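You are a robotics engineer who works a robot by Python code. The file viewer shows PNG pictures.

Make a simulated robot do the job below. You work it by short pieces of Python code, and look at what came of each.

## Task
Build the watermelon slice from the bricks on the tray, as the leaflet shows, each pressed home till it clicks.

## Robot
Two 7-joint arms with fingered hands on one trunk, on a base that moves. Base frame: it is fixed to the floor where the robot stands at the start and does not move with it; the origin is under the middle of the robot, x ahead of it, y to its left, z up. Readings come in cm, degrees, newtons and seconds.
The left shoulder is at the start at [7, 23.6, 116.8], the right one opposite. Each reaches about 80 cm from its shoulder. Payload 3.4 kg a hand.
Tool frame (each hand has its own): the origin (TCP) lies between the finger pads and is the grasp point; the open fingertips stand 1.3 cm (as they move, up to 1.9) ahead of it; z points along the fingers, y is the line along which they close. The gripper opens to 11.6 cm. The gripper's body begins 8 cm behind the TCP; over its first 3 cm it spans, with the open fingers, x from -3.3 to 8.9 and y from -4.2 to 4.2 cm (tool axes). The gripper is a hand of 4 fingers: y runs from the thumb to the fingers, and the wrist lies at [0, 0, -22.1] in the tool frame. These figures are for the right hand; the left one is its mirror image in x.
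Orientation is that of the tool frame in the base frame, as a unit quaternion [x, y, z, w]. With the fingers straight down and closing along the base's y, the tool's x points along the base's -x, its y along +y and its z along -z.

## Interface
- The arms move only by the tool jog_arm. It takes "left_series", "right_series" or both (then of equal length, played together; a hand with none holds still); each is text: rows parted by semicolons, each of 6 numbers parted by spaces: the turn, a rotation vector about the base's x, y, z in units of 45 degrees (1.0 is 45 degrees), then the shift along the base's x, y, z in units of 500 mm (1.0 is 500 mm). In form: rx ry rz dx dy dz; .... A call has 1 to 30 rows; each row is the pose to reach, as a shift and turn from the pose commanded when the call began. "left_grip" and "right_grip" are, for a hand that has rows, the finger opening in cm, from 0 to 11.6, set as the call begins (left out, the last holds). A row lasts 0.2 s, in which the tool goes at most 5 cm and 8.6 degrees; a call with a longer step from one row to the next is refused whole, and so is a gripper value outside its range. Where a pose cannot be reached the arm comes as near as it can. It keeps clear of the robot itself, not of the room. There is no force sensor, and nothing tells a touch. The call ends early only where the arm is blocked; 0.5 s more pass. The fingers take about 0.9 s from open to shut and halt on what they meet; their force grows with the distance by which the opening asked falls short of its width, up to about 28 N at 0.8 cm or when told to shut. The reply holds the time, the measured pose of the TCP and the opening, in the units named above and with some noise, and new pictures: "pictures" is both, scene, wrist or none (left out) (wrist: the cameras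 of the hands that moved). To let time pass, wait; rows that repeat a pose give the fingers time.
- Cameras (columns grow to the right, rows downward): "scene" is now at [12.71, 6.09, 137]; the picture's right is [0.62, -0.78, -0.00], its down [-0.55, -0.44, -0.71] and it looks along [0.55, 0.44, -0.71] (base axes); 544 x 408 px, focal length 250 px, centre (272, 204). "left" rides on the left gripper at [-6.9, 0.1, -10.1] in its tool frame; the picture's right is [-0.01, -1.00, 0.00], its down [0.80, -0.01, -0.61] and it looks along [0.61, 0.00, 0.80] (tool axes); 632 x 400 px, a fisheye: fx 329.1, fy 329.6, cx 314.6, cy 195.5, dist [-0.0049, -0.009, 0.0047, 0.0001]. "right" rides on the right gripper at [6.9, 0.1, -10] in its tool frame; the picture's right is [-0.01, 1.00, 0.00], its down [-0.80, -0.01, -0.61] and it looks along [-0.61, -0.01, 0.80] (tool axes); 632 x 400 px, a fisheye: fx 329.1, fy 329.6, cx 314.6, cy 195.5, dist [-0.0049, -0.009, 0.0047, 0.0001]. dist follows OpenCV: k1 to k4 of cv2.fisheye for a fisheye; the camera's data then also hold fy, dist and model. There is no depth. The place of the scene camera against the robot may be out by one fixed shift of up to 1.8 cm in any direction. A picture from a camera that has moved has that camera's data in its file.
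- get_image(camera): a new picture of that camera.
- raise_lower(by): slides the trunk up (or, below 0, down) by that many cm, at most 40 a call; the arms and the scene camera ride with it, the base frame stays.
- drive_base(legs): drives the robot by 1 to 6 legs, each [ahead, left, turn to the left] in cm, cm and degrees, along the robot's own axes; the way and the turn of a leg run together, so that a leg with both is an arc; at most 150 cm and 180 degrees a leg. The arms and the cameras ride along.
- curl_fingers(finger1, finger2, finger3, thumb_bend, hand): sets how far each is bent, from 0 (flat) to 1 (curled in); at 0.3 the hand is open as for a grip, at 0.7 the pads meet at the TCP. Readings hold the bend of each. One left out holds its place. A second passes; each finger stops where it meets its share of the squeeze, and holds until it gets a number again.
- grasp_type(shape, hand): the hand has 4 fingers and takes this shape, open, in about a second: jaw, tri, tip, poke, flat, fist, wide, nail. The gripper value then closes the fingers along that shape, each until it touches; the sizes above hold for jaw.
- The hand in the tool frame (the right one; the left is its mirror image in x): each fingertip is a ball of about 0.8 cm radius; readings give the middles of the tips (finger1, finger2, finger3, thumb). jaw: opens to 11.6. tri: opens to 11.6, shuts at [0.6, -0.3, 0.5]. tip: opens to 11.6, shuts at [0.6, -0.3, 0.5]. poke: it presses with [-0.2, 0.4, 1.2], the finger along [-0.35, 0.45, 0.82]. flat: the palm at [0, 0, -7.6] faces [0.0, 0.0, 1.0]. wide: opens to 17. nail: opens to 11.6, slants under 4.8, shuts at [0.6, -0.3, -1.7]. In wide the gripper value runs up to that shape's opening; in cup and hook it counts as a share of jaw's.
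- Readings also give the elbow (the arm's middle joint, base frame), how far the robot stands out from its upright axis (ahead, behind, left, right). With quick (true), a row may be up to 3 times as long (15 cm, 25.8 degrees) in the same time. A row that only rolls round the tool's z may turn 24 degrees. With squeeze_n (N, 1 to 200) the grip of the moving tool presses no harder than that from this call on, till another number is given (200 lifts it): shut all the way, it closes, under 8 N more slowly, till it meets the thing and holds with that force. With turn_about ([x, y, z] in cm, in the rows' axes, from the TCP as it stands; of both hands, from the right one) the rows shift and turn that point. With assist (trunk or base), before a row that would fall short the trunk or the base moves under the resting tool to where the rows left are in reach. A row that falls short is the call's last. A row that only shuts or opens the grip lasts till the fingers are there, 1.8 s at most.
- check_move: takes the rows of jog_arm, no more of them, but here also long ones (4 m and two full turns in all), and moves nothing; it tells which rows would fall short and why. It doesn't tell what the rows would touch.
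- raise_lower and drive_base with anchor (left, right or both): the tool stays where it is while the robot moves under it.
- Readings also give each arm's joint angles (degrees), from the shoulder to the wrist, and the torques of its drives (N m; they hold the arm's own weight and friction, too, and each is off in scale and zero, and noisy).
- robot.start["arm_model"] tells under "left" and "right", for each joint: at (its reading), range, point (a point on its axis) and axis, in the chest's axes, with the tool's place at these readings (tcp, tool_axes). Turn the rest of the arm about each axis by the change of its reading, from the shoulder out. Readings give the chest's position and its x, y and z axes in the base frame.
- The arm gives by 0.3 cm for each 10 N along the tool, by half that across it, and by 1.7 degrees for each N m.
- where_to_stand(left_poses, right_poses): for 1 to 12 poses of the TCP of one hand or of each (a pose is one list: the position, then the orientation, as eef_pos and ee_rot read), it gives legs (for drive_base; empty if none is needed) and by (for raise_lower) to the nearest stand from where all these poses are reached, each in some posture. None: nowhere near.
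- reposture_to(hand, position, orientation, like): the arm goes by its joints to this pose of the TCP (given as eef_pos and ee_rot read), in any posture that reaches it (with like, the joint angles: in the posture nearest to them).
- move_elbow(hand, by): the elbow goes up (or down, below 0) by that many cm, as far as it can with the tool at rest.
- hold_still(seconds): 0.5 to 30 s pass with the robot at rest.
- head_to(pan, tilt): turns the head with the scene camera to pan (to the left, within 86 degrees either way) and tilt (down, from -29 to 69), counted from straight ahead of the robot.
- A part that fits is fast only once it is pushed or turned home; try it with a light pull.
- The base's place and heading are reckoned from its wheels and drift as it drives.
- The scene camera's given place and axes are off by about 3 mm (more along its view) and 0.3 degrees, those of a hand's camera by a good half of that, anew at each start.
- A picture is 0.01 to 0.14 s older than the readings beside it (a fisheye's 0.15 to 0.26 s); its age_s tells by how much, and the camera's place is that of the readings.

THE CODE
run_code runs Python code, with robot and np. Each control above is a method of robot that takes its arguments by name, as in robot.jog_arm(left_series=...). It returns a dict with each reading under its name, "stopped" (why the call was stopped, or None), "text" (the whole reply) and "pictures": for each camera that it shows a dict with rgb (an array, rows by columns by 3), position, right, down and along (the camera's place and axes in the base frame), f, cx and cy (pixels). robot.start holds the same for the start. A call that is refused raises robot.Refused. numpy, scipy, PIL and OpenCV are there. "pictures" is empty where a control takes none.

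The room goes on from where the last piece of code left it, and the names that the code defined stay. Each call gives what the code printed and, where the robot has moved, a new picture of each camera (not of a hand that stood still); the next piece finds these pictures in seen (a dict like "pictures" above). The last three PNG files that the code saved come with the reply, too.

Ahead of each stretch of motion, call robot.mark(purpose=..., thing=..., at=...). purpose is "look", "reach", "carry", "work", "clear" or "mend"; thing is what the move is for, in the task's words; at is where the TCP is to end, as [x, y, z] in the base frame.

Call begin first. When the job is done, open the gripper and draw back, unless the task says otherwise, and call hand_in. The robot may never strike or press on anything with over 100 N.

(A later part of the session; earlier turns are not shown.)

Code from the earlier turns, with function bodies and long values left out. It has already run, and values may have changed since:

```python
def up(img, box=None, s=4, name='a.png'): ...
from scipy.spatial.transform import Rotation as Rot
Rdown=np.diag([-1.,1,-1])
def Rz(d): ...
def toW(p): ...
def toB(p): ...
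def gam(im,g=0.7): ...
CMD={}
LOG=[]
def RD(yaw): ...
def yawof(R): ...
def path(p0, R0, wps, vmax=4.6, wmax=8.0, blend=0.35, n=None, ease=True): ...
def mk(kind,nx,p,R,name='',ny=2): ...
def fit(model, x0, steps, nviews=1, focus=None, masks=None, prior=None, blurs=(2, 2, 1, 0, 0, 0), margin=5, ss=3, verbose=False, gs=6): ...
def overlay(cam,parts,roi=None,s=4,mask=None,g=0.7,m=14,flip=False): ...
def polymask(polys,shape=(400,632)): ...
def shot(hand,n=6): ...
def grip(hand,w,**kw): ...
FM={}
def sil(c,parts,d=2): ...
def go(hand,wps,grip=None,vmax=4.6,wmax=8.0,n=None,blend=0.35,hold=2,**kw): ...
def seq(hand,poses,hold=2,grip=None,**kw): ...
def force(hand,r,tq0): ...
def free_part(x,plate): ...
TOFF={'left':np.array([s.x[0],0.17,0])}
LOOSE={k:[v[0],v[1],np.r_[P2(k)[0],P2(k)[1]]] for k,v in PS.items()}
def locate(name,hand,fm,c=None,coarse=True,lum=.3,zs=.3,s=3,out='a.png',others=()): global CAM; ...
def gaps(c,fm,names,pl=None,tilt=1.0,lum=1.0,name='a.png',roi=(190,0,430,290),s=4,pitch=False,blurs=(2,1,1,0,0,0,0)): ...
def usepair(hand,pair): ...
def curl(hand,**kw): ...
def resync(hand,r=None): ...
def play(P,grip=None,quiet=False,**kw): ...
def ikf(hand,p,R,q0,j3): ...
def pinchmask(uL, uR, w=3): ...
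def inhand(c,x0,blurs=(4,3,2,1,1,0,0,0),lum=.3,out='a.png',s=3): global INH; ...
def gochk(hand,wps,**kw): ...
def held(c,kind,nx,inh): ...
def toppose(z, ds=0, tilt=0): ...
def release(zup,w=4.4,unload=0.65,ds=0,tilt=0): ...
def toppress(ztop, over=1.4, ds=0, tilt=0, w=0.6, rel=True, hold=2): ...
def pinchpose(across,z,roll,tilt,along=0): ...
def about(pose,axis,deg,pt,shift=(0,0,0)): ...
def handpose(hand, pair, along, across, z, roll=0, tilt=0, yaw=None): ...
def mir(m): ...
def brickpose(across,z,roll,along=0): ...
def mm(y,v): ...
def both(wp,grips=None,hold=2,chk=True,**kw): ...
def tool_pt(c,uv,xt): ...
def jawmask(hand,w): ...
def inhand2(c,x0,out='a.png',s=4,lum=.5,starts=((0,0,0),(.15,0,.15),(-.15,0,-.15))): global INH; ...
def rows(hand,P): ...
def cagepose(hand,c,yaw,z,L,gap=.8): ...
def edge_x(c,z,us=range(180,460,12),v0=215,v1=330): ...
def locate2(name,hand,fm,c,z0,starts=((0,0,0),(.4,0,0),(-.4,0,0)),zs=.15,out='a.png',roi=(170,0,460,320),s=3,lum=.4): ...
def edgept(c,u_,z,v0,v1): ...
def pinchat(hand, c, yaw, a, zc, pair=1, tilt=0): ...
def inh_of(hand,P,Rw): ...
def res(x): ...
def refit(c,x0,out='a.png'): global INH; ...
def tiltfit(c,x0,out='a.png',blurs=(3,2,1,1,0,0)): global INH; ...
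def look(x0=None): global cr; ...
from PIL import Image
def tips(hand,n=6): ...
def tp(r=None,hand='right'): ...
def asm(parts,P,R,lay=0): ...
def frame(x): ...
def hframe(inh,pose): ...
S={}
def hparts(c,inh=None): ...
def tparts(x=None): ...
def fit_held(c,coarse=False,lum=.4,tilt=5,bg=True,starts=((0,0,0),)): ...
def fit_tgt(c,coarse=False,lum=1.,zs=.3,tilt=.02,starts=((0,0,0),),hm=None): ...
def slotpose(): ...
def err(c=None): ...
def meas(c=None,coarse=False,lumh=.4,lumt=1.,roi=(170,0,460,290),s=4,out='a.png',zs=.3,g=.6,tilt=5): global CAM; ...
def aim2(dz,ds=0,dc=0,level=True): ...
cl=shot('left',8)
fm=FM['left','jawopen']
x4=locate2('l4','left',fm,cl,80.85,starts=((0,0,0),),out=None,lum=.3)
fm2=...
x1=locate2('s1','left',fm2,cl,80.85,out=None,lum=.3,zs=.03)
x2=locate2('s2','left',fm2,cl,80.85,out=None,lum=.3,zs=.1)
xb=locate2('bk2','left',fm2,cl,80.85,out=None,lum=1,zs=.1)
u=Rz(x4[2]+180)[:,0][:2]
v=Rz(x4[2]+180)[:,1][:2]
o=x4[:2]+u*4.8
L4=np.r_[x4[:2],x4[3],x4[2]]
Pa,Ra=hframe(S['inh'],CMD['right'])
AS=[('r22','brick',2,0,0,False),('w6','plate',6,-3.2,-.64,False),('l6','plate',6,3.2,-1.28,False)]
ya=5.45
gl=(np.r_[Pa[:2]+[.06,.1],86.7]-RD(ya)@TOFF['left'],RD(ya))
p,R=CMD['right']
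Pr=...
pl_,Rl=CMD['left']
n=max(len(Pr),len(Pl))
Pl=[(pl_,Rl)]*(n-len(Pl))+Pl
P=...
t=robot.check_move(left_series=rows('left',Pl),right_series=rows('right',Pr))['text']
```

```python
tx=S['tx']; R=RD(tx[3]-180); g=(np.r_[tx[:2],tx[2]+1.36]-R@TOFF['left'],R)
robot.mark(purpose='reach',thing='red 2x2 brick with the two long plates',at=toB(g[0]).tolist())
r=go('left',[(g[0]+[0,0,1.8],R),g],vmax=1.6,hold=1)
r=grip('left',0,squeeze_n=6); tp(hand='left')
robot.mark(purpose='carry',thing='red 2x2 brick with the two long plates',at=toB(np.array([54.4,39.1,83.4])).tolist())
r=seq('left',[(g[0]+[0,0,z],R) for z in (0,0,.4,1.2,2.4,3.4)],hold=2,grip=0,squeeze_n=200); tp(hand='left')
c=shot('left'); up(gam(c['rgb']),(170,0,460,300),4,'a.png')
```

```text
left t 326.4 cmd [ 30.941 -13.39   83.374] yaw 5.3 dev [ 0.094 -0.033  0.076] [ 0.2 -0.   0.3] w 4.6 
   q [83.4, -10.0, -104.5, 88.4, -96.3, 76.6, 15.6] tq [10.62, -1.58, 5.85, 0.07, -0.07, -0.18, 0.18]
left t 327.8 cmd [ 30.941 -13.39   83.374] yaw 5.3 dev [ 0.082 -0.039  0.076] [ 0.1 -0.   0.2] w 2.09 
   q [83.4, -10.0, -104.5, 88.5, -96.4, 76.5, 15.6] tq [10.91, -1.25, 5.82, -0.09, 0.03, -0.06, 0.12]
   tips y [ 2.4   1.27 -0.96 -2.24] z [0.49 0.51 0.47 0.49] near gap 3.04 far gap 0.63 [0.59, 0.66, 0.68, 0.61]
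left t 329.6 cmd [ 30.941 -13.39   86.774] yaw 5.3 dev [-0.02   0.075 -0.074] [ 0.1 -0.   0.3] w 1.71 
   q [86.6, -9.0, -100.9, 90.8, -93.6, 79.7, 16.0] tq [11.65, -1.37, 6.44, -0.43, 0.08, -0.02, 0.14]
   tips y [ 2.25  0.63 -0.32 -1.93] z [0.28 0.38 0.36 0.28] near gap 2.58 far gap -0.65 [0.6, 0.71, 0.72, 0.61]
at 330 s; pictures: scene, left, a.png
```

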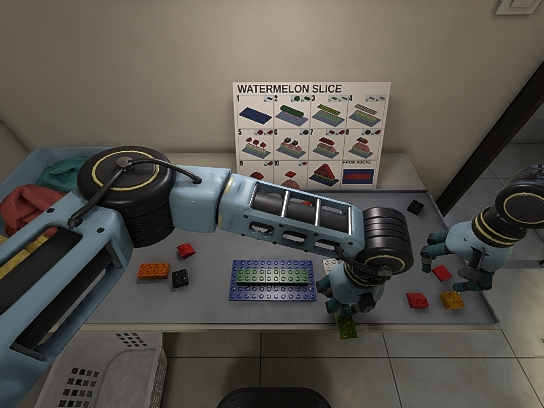

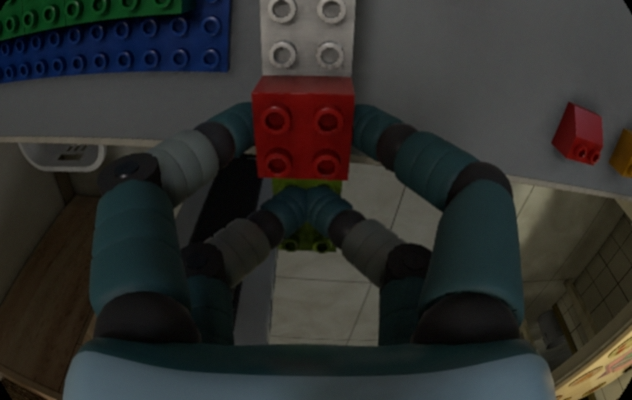

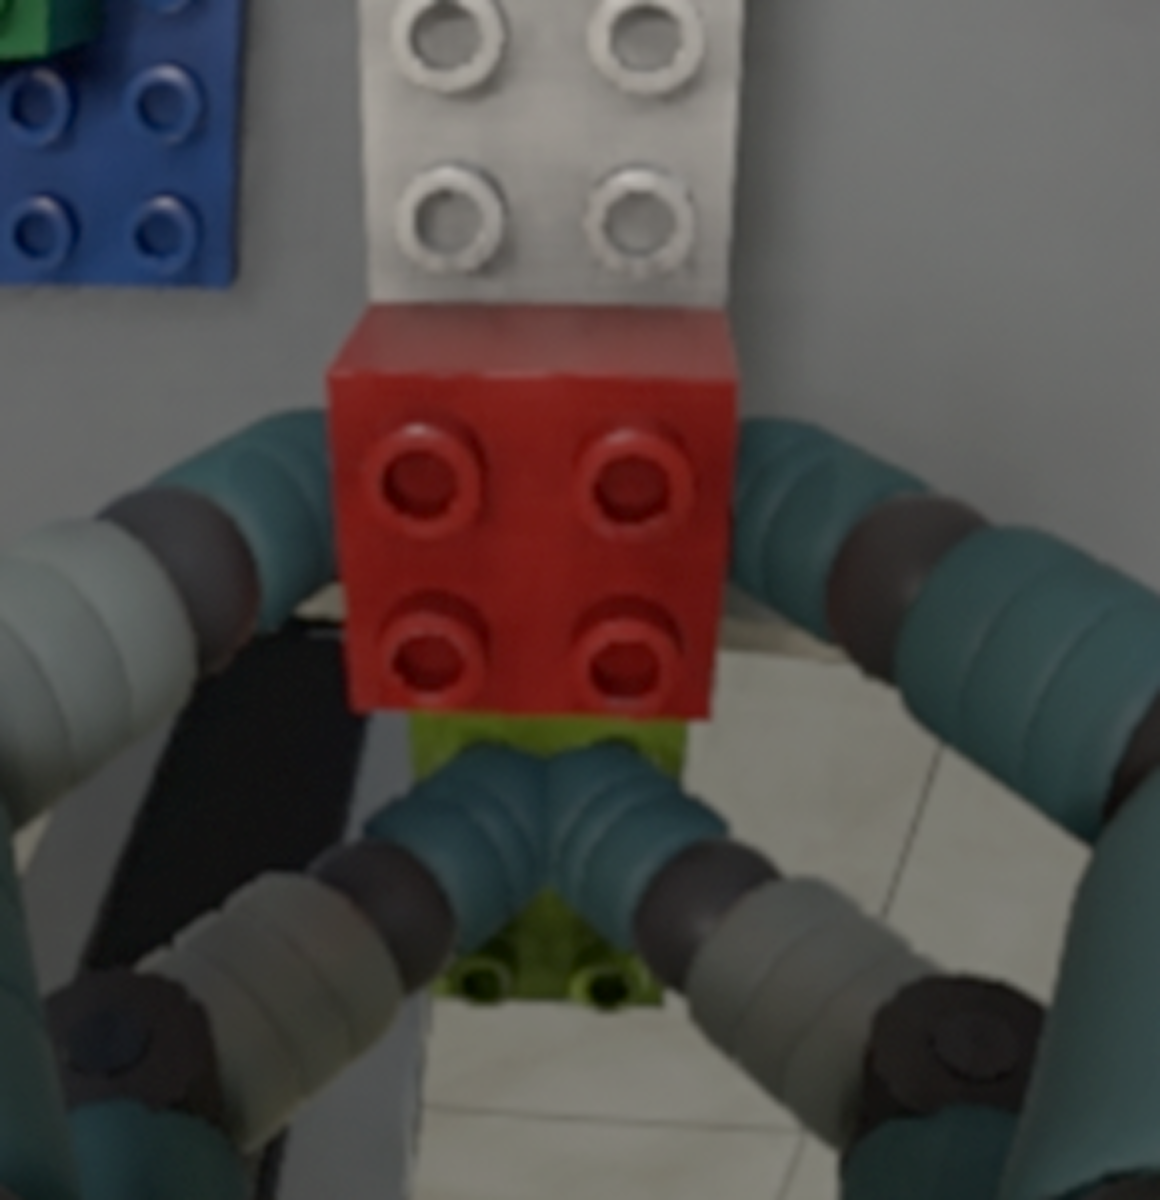

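```python
def fmask(uL,uR,shut=True,w=3,hand='left'):
    P=[[(uL+w,128),(uL+w-3,99),(uL-14,97),(100,150),(80,400),(205,400),(205,200),(uL-14,164),(uL+w,150)],[(uR-w,128),(uR-w+3,99),(uR+18,97),(520,170),(545,400),(400,400),(400,200),(uR+14,164),(uR-w,150)],[(0,340),(632,340),(632,400),(0,400)]]
    u=(uL+uR)//2+3
    if shut: P+=[[(200,260),(u-45,201),(u-20,182),(u+20,182),(u+48,201),(420,260),(420,400),(u+55,400),(u+55,270),(u+22,241),(u,227),(u-24,241),(u-55,270),(u-55,400),(200,400)]]
    else: P+=[[(200,200),(230,181),(256,183),(262,215),(228,290),(228,400),(200,400)],[(410,200),(388,181),(366,183),(360,212),(385,290),(385,400),(410,400)]]
    return polymask(P)
S.update(held=AS,inh=np.array([-2.05,.3,1.2,0,0,180.]),fm=fmask(254,353))
def RB(a): return Rdown@Rz(180*round(a[2]/180))@Rot.from_rotvec(np.radians([a[0],a[1],a[2]-180*round(a[2]/180)])).as_matrix()
f=fit_held(c,True,lum=.6,bg=False); print(S['inh'],f['rms'],f['sd'])
Image.fromarray(overlay(c,hparts(c),roi=(190,0,430,290),s=4,mask=S['fm'],g=.6)).save('a.png')
S.update(tp=[('l4','plate',4,0,0,False)],tx=np.r_[L4[:3],L4[3]+180,0,0],slot=(4.8,1.28,False))
g=aim2(1.5,dc=1.9,level=False); print(g[0],yawof(g[1]))
```

```text
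[ -2.002   0.349   1.264   2.319   0.055 179.492] [5.2] [0.004 0.003 0.008 0.1   0.072 0.05 ]
[53.259 37.118 84.786] -26.608516097484145
at 330 s; pictures: a.png
```

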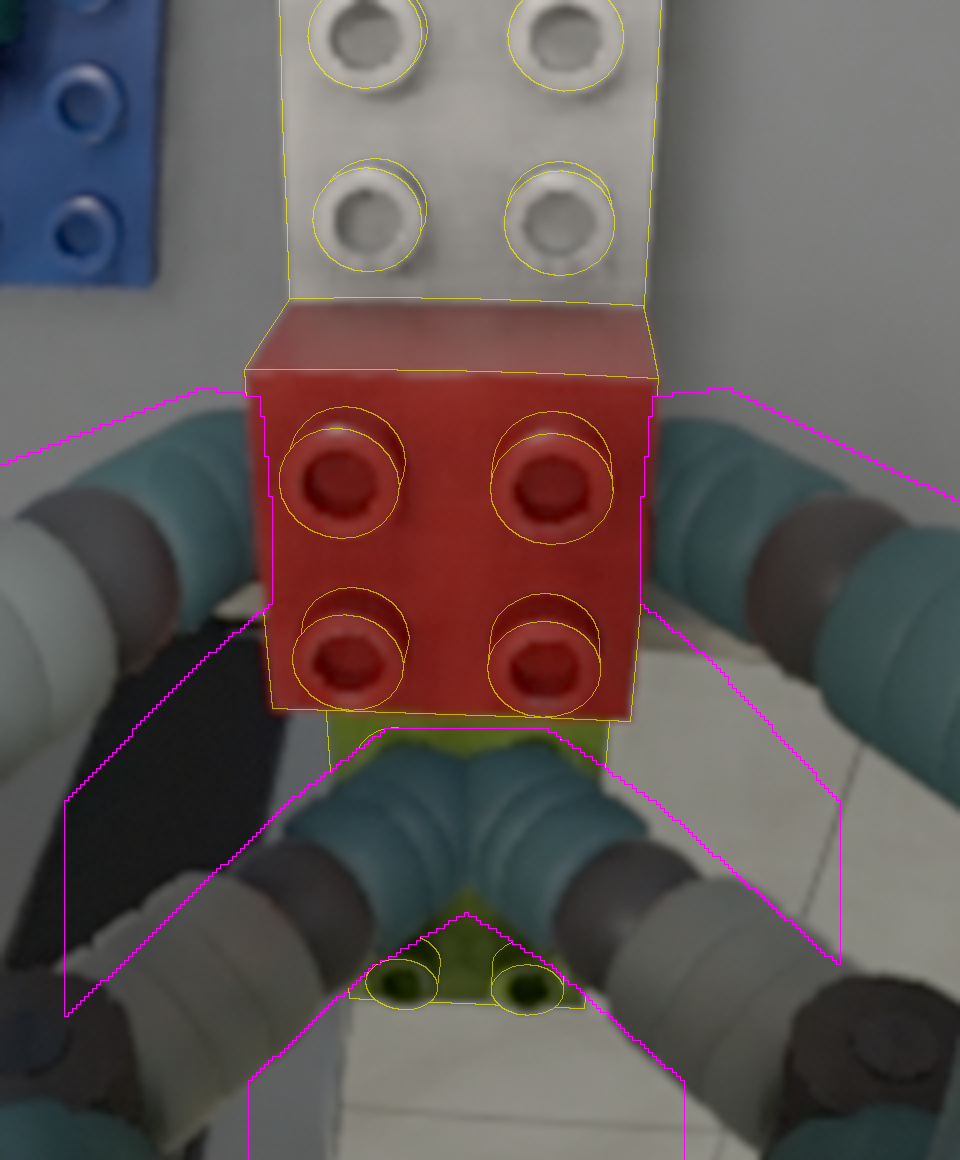

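```python
g=aim2(1.6,dc=1.6,level=False)
p,R=CMD['left']
r=gochk('left',[(p+[1.5,3,2.2],R),(g[0]+[-2.5,-5,3.6],g[1]),(g[0]+[-.2,-.4,2],g[1]),g],vmax=4.4,hold=3,blend=.25); tp(hand='left')
c=shot('left',8); CAM=c
fh=fit_held(c,False,lum=.6,bg=False)
ft=fit_tgt(c,True,lum=.3,zs=.1,starts=((0,0,0),(.3,-.15,0),(-.3,.15,0)))
e,a=meas(c,lumh=.6,lumt=.3,roi=(180,0,420,200),s=5,zs=.1)
```

```text
left t 334.0 cmd [53.395 37.385 84.886] yaw -26.6 dev [0.228 0.169 0.054] [0.  0.2 0.1] w 1.7 
   q [88.7, 55.1, -105.9, 76.7, -89.2, 73.1, -94.5] tq [13.45, -0.68, 5.82, -0.84, -0.01, -0.09, 0.18]
   tips y [ 2.25  0.63 -0.32 -1.93] z [0.28 0.38 0.36 0.28] near gap 2.58 far gap -0.65 [0.6, 0.71, 0.72, 0.61]
target [ 60.123  35.86   80.766 152.818] [1.6] sd [0.012 0.023 0.066 0.252] | in hand [ -2.022   0.348   1.272   1.464  -0.087 179.041] [4.8] sd [0.004 0.003 0.008 0.097 0.071 0.049]
  ERR along -0.135 across 1.298 height 1.582 | roll -0.85 pitch -0.15 yaw -0.38
at 334 s; pictures: scene, left, a.png
```

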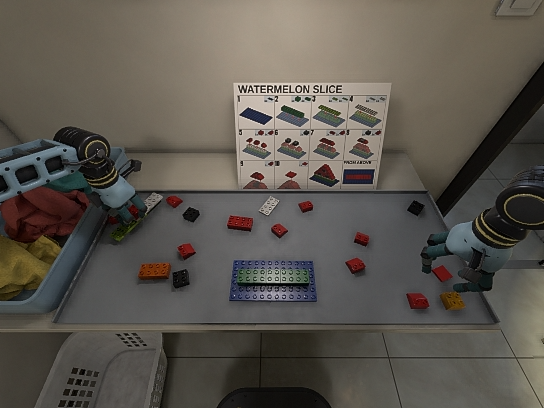

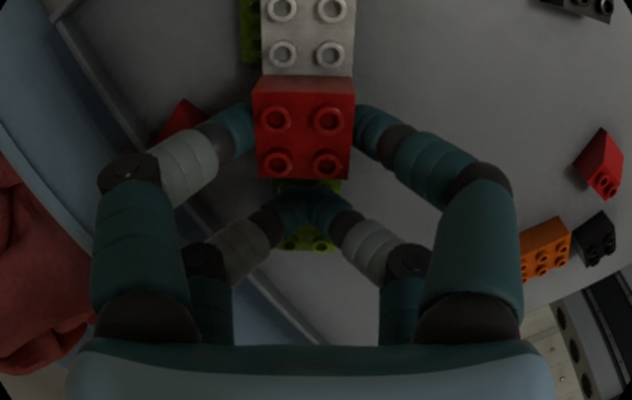

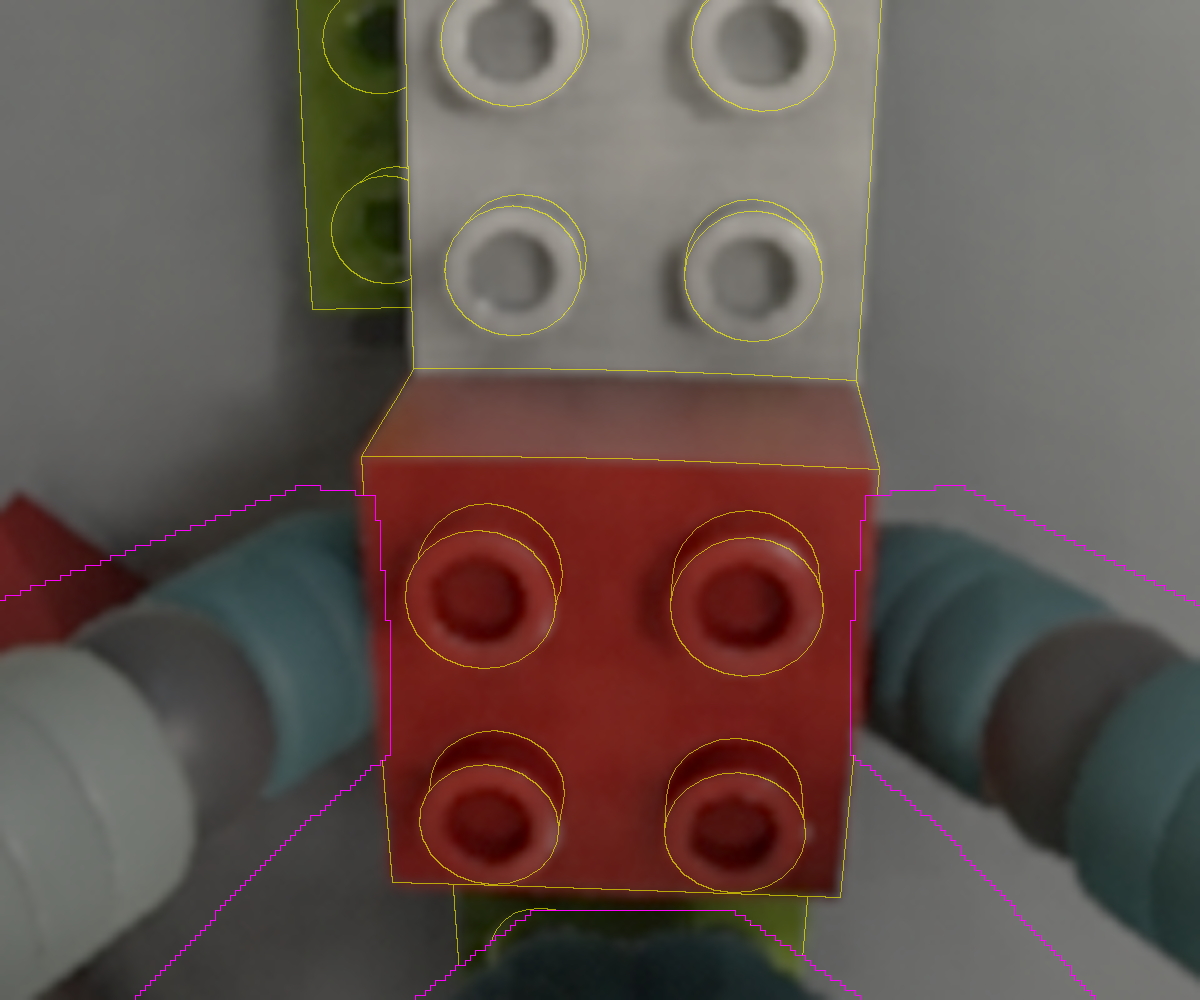

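```python
def measC(c,hand):
    # mean measured camera place minus the commanded one
    return toW(c['ps'].mean(0))-c['position']
c0=CAM; d0=measC(c0,'left'); print('cam dev',d0,c0['ps'].std(0))
hm=sil(c0,hparts(c0),3)|S['fm']
fmw=polymask([[(258,128),(255,99),(238,99),(190,122),(150,140),(110,155),(90,185),(85,300),(60,400),(550,400),(522,300),(520,185),(495,163),(420,122),(372,101),(350,101),(350,128)]])|sil(c0,hparts(c0),3)
LM=[]
for n in ('s1','s3','bk1','org'):
    keep=LOOSE[n][2].copy(); x=locate2(n,'left',fmw,c0,80.77,starts=((0,0,0),(-.25,-.2,0)),zs=.02,out=None,lum=.3 if n!='bk1' else 1); LM.append((n,x)); LOOSE[n][2]=keep
def lmparts(d):
    Q=Rz(d[3]); o=S['tx0'][:3]
    return [mk(LOOSE[n][0],LOOSE[n][1],o+Q@(np.array([x[0],x[1],x[3]])-o)+d[:3],x[2]+d[3]) for n,x in LM]
S['tx0']=S['tx'].copy()
Image.fromarray(overlay(c0,lmparts(np.zeros(4)),roi=(120,60,632,300),s=3,mask=fmw,g=.6)).save('b.png')
g=aim2(.72,level=False); 
r=go('left',[(g[0]+[0,0,.3],g[1]),g],vmax=.7,hold=3,blend=.2)
c=shot('left',8); CAM=c; d1=measC(c,'left'); print('cam dev',d1,'change',d1-d0)
f=fit(lambda d,v:(c,lmparts(d)),np.r_[d0-d1,0],[.03,.03,.05,.3],masks=[fmw],blurs=(2,1,1,0,0,0),prior=[.5,.5,.1,.5],lum=.4); print('landmarks moved',f['x'],f['sd'],f['rms'])
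Image.fromarray(overlay(c,lmparts(f['x']),roi=(120,0,632,300),s=3,mask=fmw,g=.6)).save('a.png')
fh=fit_held(c,False,lum=.6,bg=False); print(S['inh'])
S['tx']=S['tx0']+np.r_[d0-d1,0,0,0]; print('by encoders'); err()
S['tx']=S['tx0']+np.r_[f['x'],0,0]; print('by landmarks'); err()
```

```text
cam dev [ 0.067  0.042 -0.095] [0. 0. 0.]
locate s1 [55.852 43.332 21.623 80.777] moved [-0.297 -0.167 -1.943] [1.4]
locate s3 [ 45.383  21.782 307.61   80.735] moved [-0.202  0.057  0.066] [3.2]
locate bk1 [38.02  21.47  17.998 80.709] moved [-0.239  0.159  0.611] [11.3]
locate org [39.94  27.981 92.267 80.743] moved [-0.072  0.165 -0.268] [3.9]
left t 335.4 cmd [53.87  38.606 84.025] yaw -26.2 dev [ 0.124 -0.099  0.165] [0.1 0.1 0.1] w 1.7 
   q [87.2, 54.5, -105.5, 73.0, -87.9, 72.2, -97.5] tq [13.42, 0.51, 5.63, -0.97, -0.01, -0.13, 0.15]
cam dev [ 0.063 -0.14  -0.085] change [-0.004 -0.182  0.01 ]
landmarks moved [ 0.092  0.087 -0.036 -0.087] [0.007 0.011 0.006 0.031] [3.6]
[ -2.082   0.304   1.262   0.389   0.667 180.597]
by encoders
  ERR along -0.141 across 0.206 height 0.739 | roll -1.08 pitch 0.76 yaw 1.55
by landmarks
  ERR along -0.020 across 0.169 height 0.765 | roll -1.08 pitch 0.76 yaw 1.63
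at 335 s; pictures: scene, left, b.png, a.png
```

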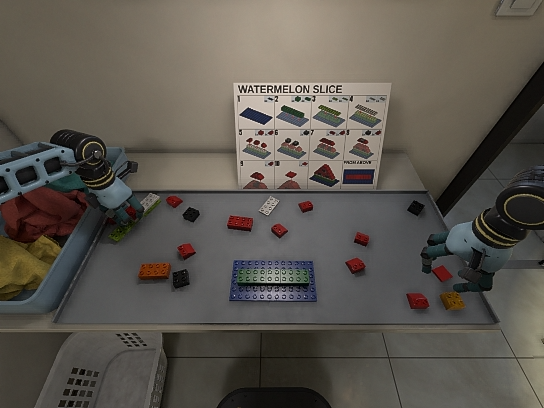

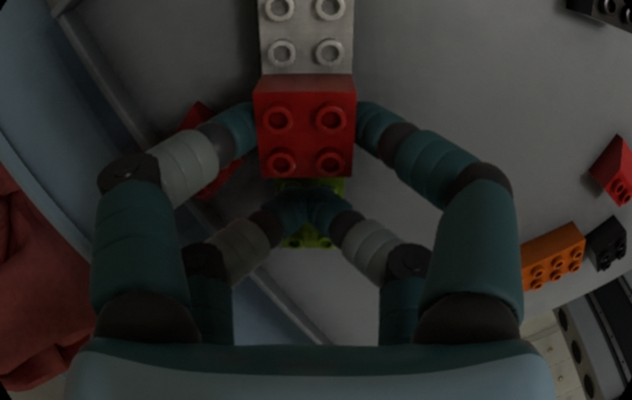

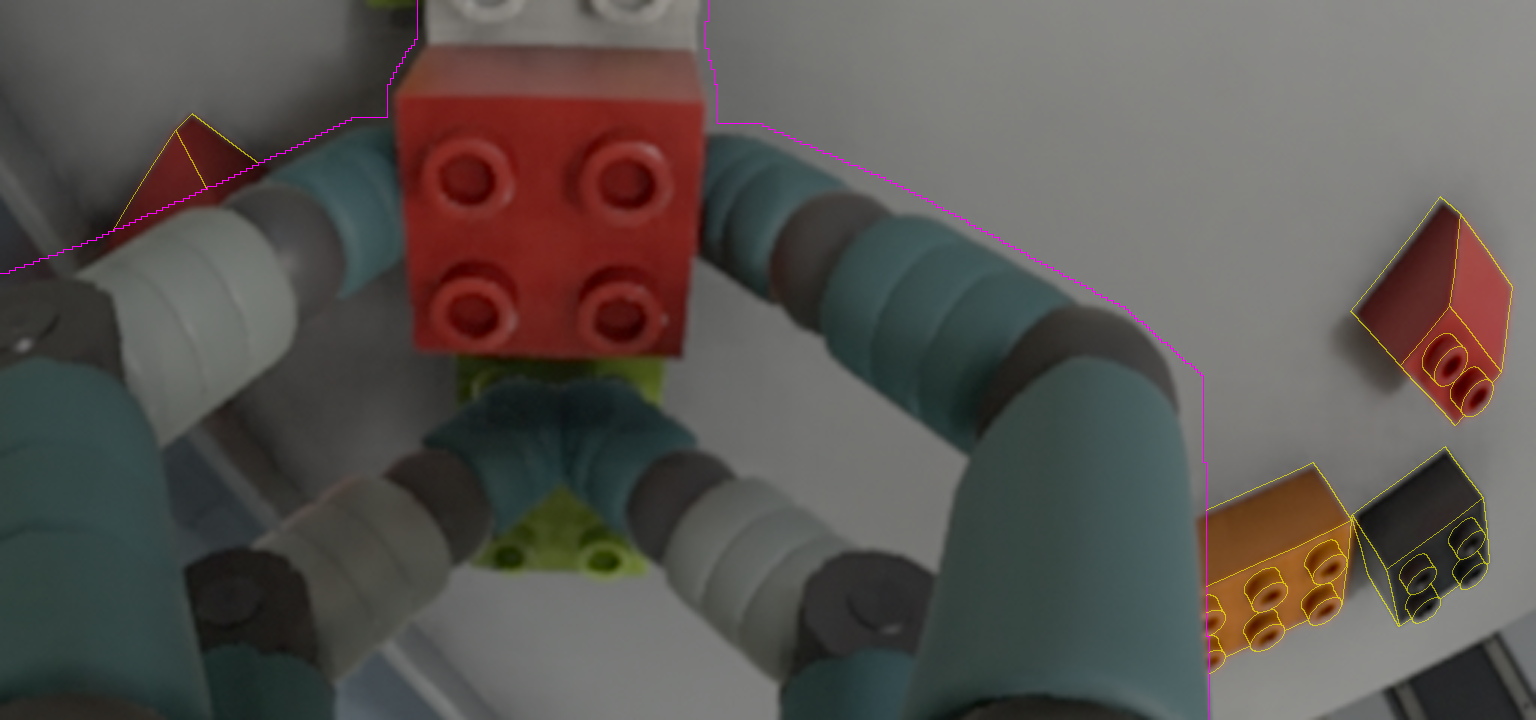

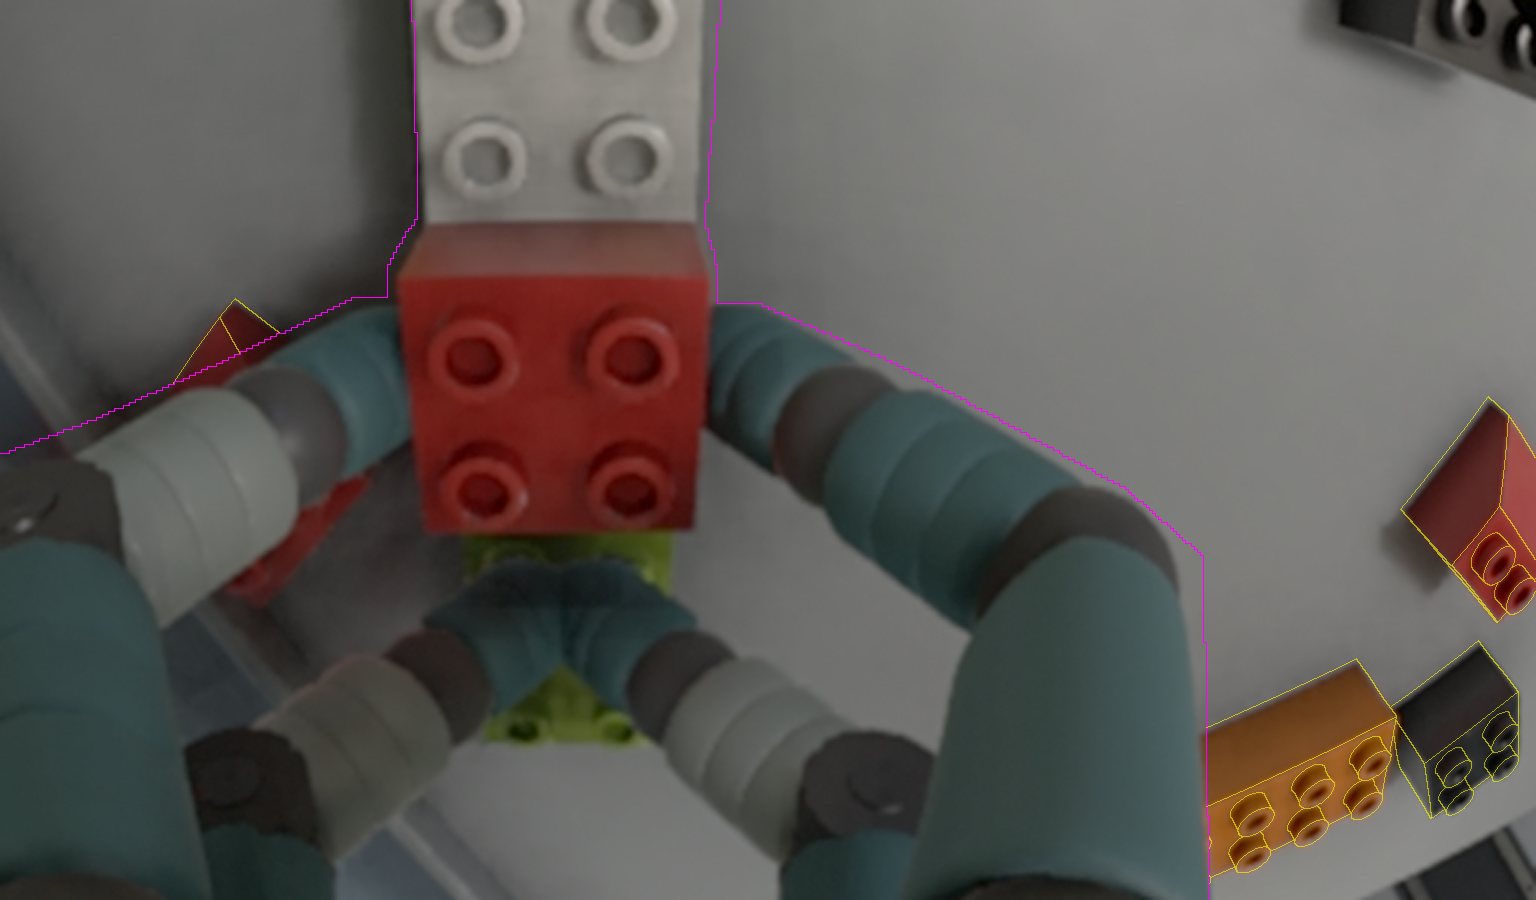

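```python
for i in range(3):
    c=shot('left',3); fh=fit_held(c,False,lum=.6,bg=False); print(c['rs'][-1].get('time_s'),S['inh'],fh['rms'])
tp(hand='left')
Image.fromarray(overlay(c,hparts(c),roi=(190,0,430,290),s=4,mask=S['fm'],g=.6)).save('a.png')
```

```text
None [ -2.084   0.301   1.262   0.453   0.731 180.631] [4.9]
None [ -2.084   0.301   1.262   0.463   0.742 180.634] [4.8]
None [ -2.085   0.301   1.261   0.466   0.73  180.641] [4.7]
   tips y [ 2.25  0.63 -0.32 -1.96] z [0.28 0.38 0.36 0.4 ] near gap 2.61 far gap -0.65 [0.61, 0.71, 0.72, 0.61]
at 335 s; pictures: a.png
```

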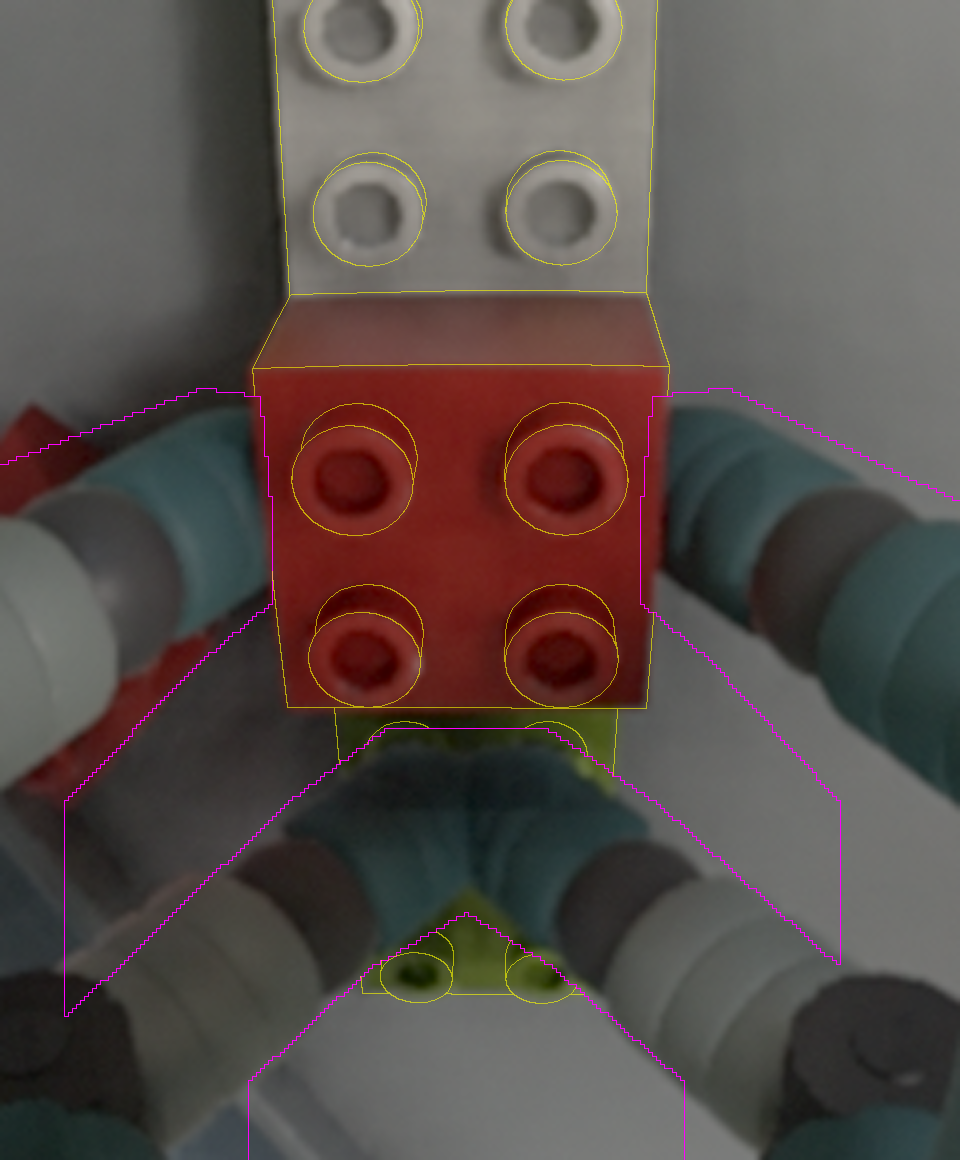

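```python
c=shot('left',10); CAM=c
fm3=polymask([[(258,128),(255,99),(238,99),(190,120),(150,138),(110,155),(90,185),(85,300),(60,400),(550,400),(522,300),(520,185),(495,163),(420,122),(372,101),(350,101),(350,128)]])
hole=polymask([[(186,203),(219,176),(232,168),(250,158),(254,182),(250,205),(222,224),(200,243),(190,240)]])
fm3=(fm3&(1-hole))|sil(c,hparts(c),3)
G=[('s1',x1),('bk2',xb)]
def grp(d,G=G):
    Q=Rot.from_rotvec(np.radians([d[4],d[5],d[3]])).as_matrix(); o=L4[:3]
    return [mk(LOOSE[n][0],LOOSE[n][1],o+Q@(np.array([x[0],x[1],L4[2]])-o)+d[:3],Q@Rz(x[2])) for n,x in G]
for cc,mm_,nm in ((c0,(fmw),'first'),(c,fm3,'now')):
    f=fit(lambda d,v:(cc,grp(d)),np.r_[S['tx'][:3]-L4[:3],0,0,0],[.03,.03,.05,.3,.3,.3],masks=[mm_],blurs=(3,2,1,1,0,0,0),prior=[.5,.5,.1,.3,.15,.15],lum=.4); print(nm,L4[:3]+f['x'][:3],f['x'][3:],f['sd'],f['rms'])
print('direct first',S['tx0'],'landmarks',S['tx'])
Image.fromarray(overlay(c,grp(f['x']),roi=(140,0,632,260),s=3,mask=fm3,g=.6)).save('a.png')
```

```text
first [60.081 35.9   80.732] [0.135 0.04  0.02 ] [0.009 0.022 0.019 0.075 0.134 0.146] [3.7]
now [60.165 36.029 80.664] [ 0.118 -0.125 -0.017] [0.008 0.019 0.018 0.066 0.118 0.136] [4.3]
direct first [ 60.123  35.86   80.766 152.818   0.      0.   ] landmarks [ 60.215  35.947  80.73  152.731   0.      0.   ]
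at 335 s; pictures: a.png
```

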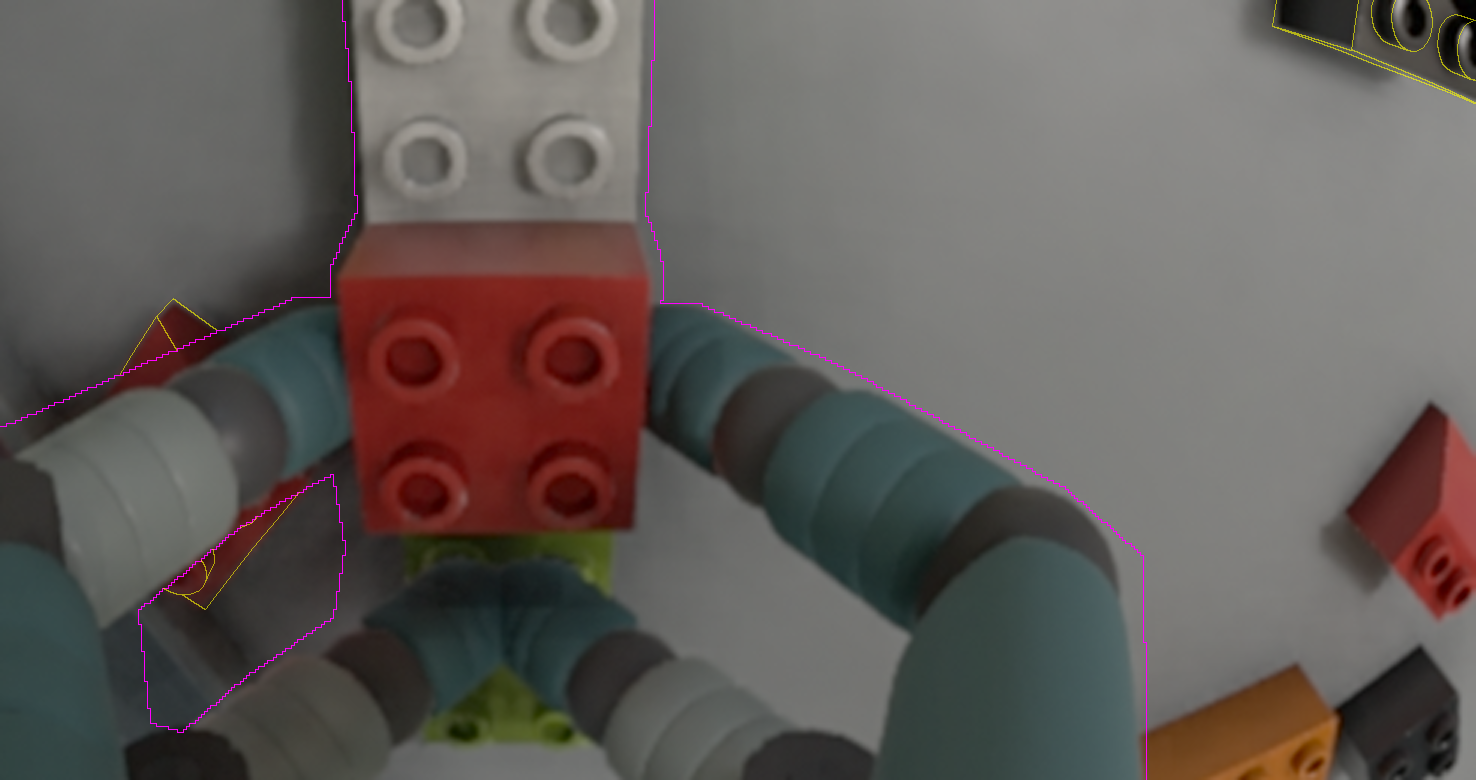

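```python
G0=f['x'].copy(); T1=np.array([60.20,35.98,80.715,152.85,0,0]); S['tx']=T1.copy(); err()
g=aim2(.7,ds=.03,level=False)
r=seq('left',[g],hold=4); tp(hand='left')
def track(c):
    f=fit(lambda d,v:(c,grp(d)),G0,[.03,.03,.05,.3,.3,.3],masks=[fm3],blurs=(3,2,1,1,0,0,0),prior=[.5,.5,.3,.3,.15,.15],lum=.4); d=f['x']-G0; print('group moved',d,f['rms'])
    S['tx']=T1+np.r_[d[:4],0,0]; fh=fit_held(c,False,lum=.6,bg=False); print('in hand',S['inh'],fh['rms'])
    Image.fromarray(overlay(c,grp(f['x'])+hparts(c),roi=(140,0,632,260),s=3,mask=fm3,g=.6)).save('a.png')
    e,a=err(); print('   across at the middle of the lime 2x4 %.3f, height there %.3f'%(e[1]-4.8*np.radians(a[2]),e[2]+4.8*np.radians(a[1])))
track(shot('left',10))
```

```text
ERR along -0.051 across 0.185 height 0.781 | roll -1.00 pitch 0.83 yaw 1.56
left t 336.5 cmd [53.927 38.874 83.98 ] yaw -27.8 dev [ 0.019 -0.111 -0.04 ] [0.1 0.1 0.1] w 1.7 
   q [86.8, 53.5, -105.1, 70.4, -86.5, 73.3, -101.1] tq [13.32, 0.27, 5.56, -1.16, 0.01, -0.13, 0.14]
   tips y [ 2.25  0.63 -0.32 -1.96] z [0.28 0.38 0.36 0.4 ] near gap 2.61 far gap -0.65 [0.61, 0.71, 0.72, 0.61]
group moved [-0.158  0.101 -0.087 -0.714 -0.044 -0.122] [3.7]
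in hand [ -2.085   0.293   1.267   0.614   0.801 180.744] [4.9]
  ERR along -0.157 across 0.083 height 0.780 | roll 0.15 pitch 0.07 yaw 0.82
   across at the middle of the lime 2x4 0.014, height there 0.786
at 337 s; pictures: scene, a.png
```

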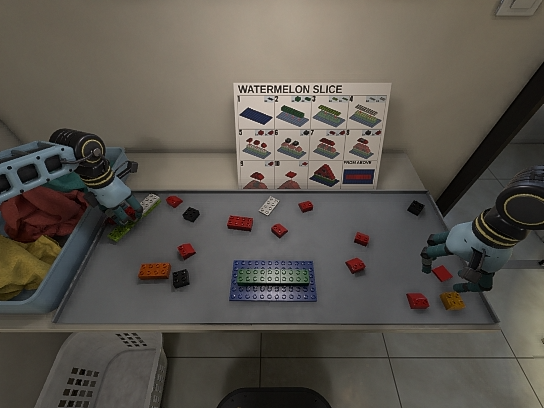

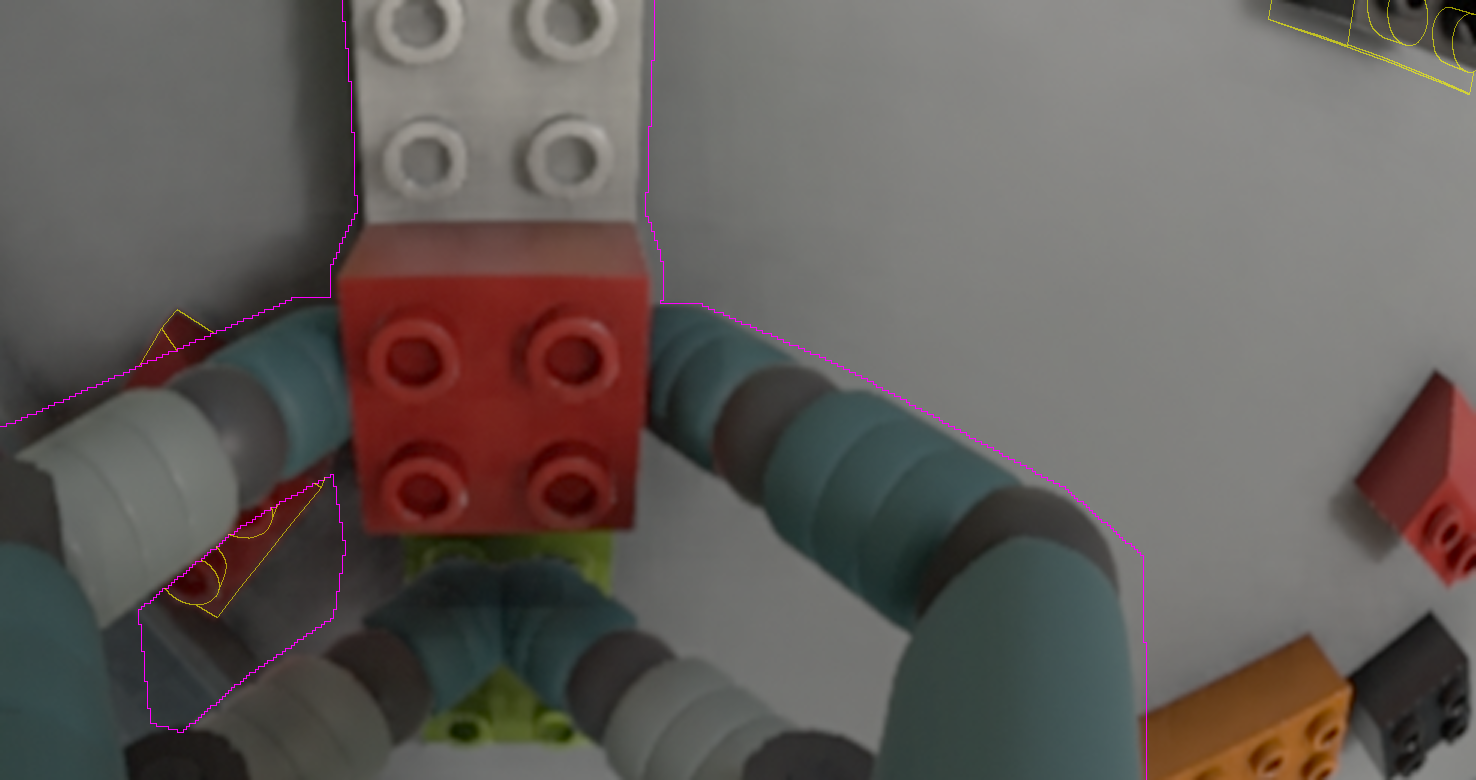

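```python
cprev=CAM
base=grp(G0); LP=[(d['kind'],d['nx'],d['p'].copy(),d['R'].copy()) for d in base]
for n,x in LM[1:]:
    keep=LOOSE[n][2].copy(); LOOSE[n][2]=x[:3]+[.09,.09,0]; y=locate2(n,'left',fm3,cprev,80.7,starts=((0,0,0),),zs=.02,out=None,lum=.3 if n!='bk1' else 1); LOOSE[n][2]=keep
    LP.append((LOOSE[n][0],LOOSE[n][1],np.array([y[0],y[1],y[3]]),Rz(y[2])))
def grp2(d):
    Q=Rot.from_rotvec(np.radians([d[4],d[5],d[3]])).as_matrix(); o=T1[:3]
    return [mk(k,nx,o+Q@(p-o)+d[:3],Q@R) for k,nx,p,R in LP]
def track(c):
    best=None
    for d0_ in ((0,0,0),(.1,0,0),(0,.1,0),(-.1,0,0)):
        f=fit(lambda d,v:(c,grp2(d)),np.r_[d0_,0,0,0],[.03,.03,.05,.3,.3,.3],masks=[fm3],blurs=(1.5,1,1,0,0,0),prior=[.5,.5,.3,.3,.2,.2],lum=.4)
        if best is None or f['rms'][0]<best['rms'][0]: best=f
    f=best; d=f['x']; print('group moved',d,f['rms'],f['sd'])
    S['tx']=T1+np.r_[d[:4],0,0]; fh=fit_held(c,False,lum=.6,bg=False); print('in hand',S['inh'],fh['rms'])
    Image.fromarray(overlay(c,grp2(f['x'])+hparts(c),roi=(140,0,632,300),s=3,mask=fm3,g=.6)).save('a.png')
    e,a=err(); print('   across at the middle of the lime 2x4 %.3f, height there %.3f'%(e[1]-4.8*np.radians(a[2]),e[2]+4.8*np.radians(a[1])))
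track(shot('left',10))
```

```text
locate s3 [ 45.418  21.853 308.086  80.671] moved [-0.055 -0.019  0.476] [3.2]
locate bk1 [38.053 21.545 18.082 80.665] moved [-0.057 -0.015  0.084] [10.8]
locate org [39.944 28.067 91.649 80.66 ] moved [-0.086 -0.004 -0.618] [4.0]
group moved [-0.005  0.035 -0.019  0.037  0.075  0.03 ] [4.0] [0.007 0.013 0.016 0.042 0.067 0.055]
in hand [ -2.084   0.292   1.266   0.658   0.775 180.766] [5.0]
  ERR along 0.011 across 0.034 height 0.713 | roll 0.19 pitch 0.04 yaw 0.09
   across at the middle of the lime 2x4 0.027, height there 0.717
at 337 s; pictures: a.png
```

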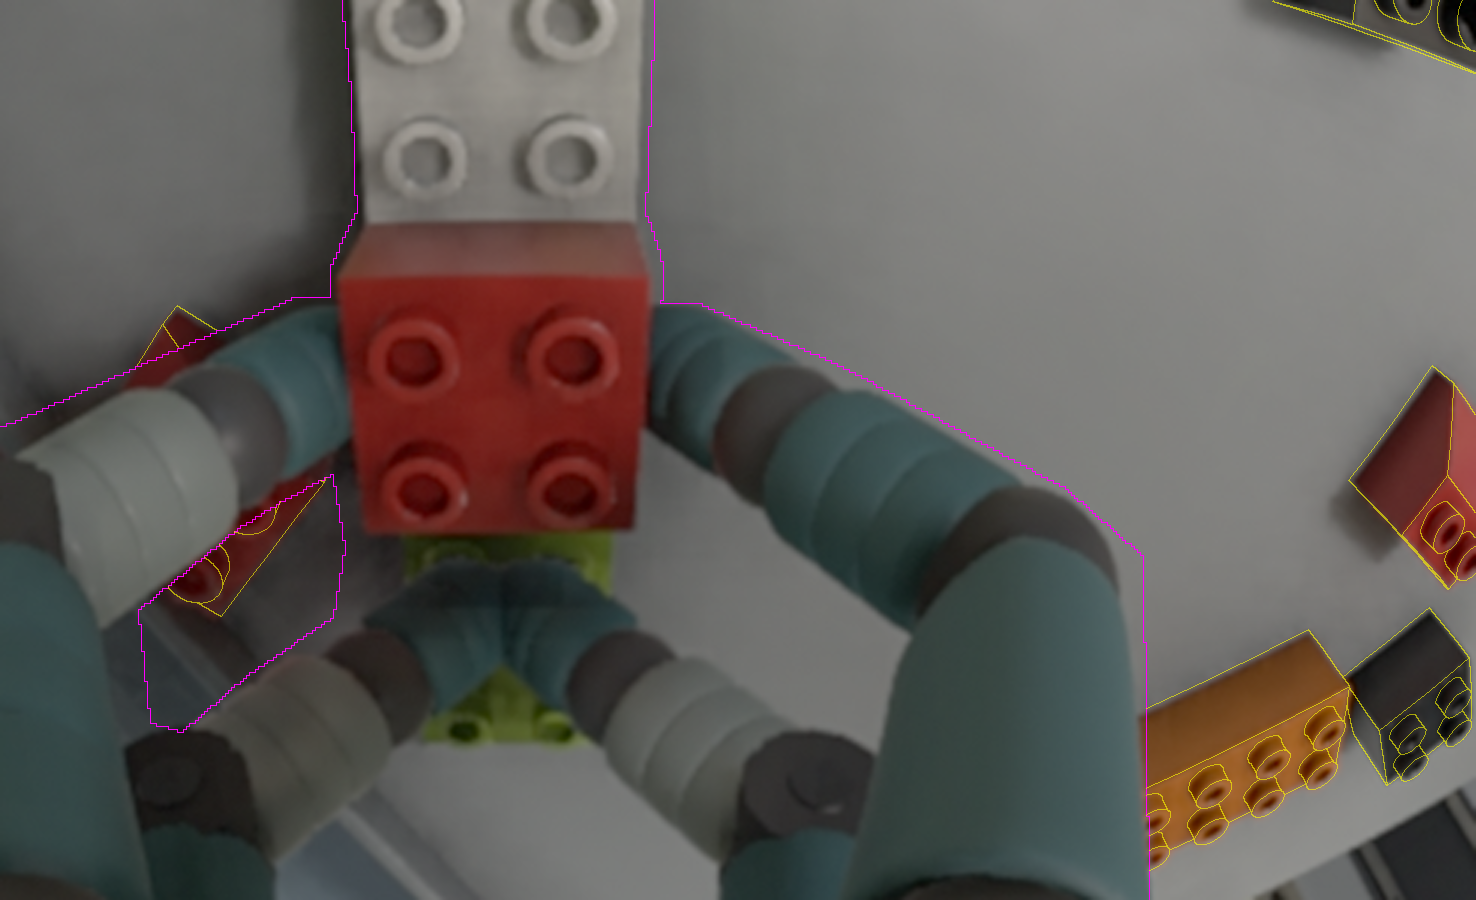

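```python
tq=np.array(LOG[-1]['left_joint torques'])
P=[aim2(z,ds=.025,dc=-.01,level=False) for z in (.6,.45,.3,.15,.05)]
r=seq('left',P,hold=3); tp(hand='left'); print(force('left',r,tq))
track(shot('left',10))
```

```text
left t 338.7 cmd [53.935 38.919 83.317] yaw -27.9 dev [0.054 0.123 0.203] [-0.2 -0.2  0.3] w 1.71 
   q [86.1, 53.6, -105.1, 70.2, -86.6, 72.4, -101.0] tq [10.01, -0.94, 3.86, -0.89, 0.13, -0.17, 0.03]
   tips y [ 2.13  0.63 -0.32 -1.87] z [0.46 0.38 0.36 0.49] near gap 2.40 far gap -0.65 [0.61, 0.71, 0.72, 0.61]
(array([-1.395,  1.268,  7.998]), np.float64(6.787946962727814))
group moved [ 0.058  0.004 -0.261 -0.23   0.29   0.256] [4.0] [0.007 0.014 0.015 0.045 0.068 0.053]
in hand [ -2.064   0.291   1.217   0.274   2.155 180.547] [5.1]
  ERR along 0.115 across 0.016 height 0.342 | roll -0.38 pitch 1.38 yaw 0.04
   across at the middle of the lime 2x4 0.012, height there 0.457
at 339 s; pictures: scene, left, a.png
```

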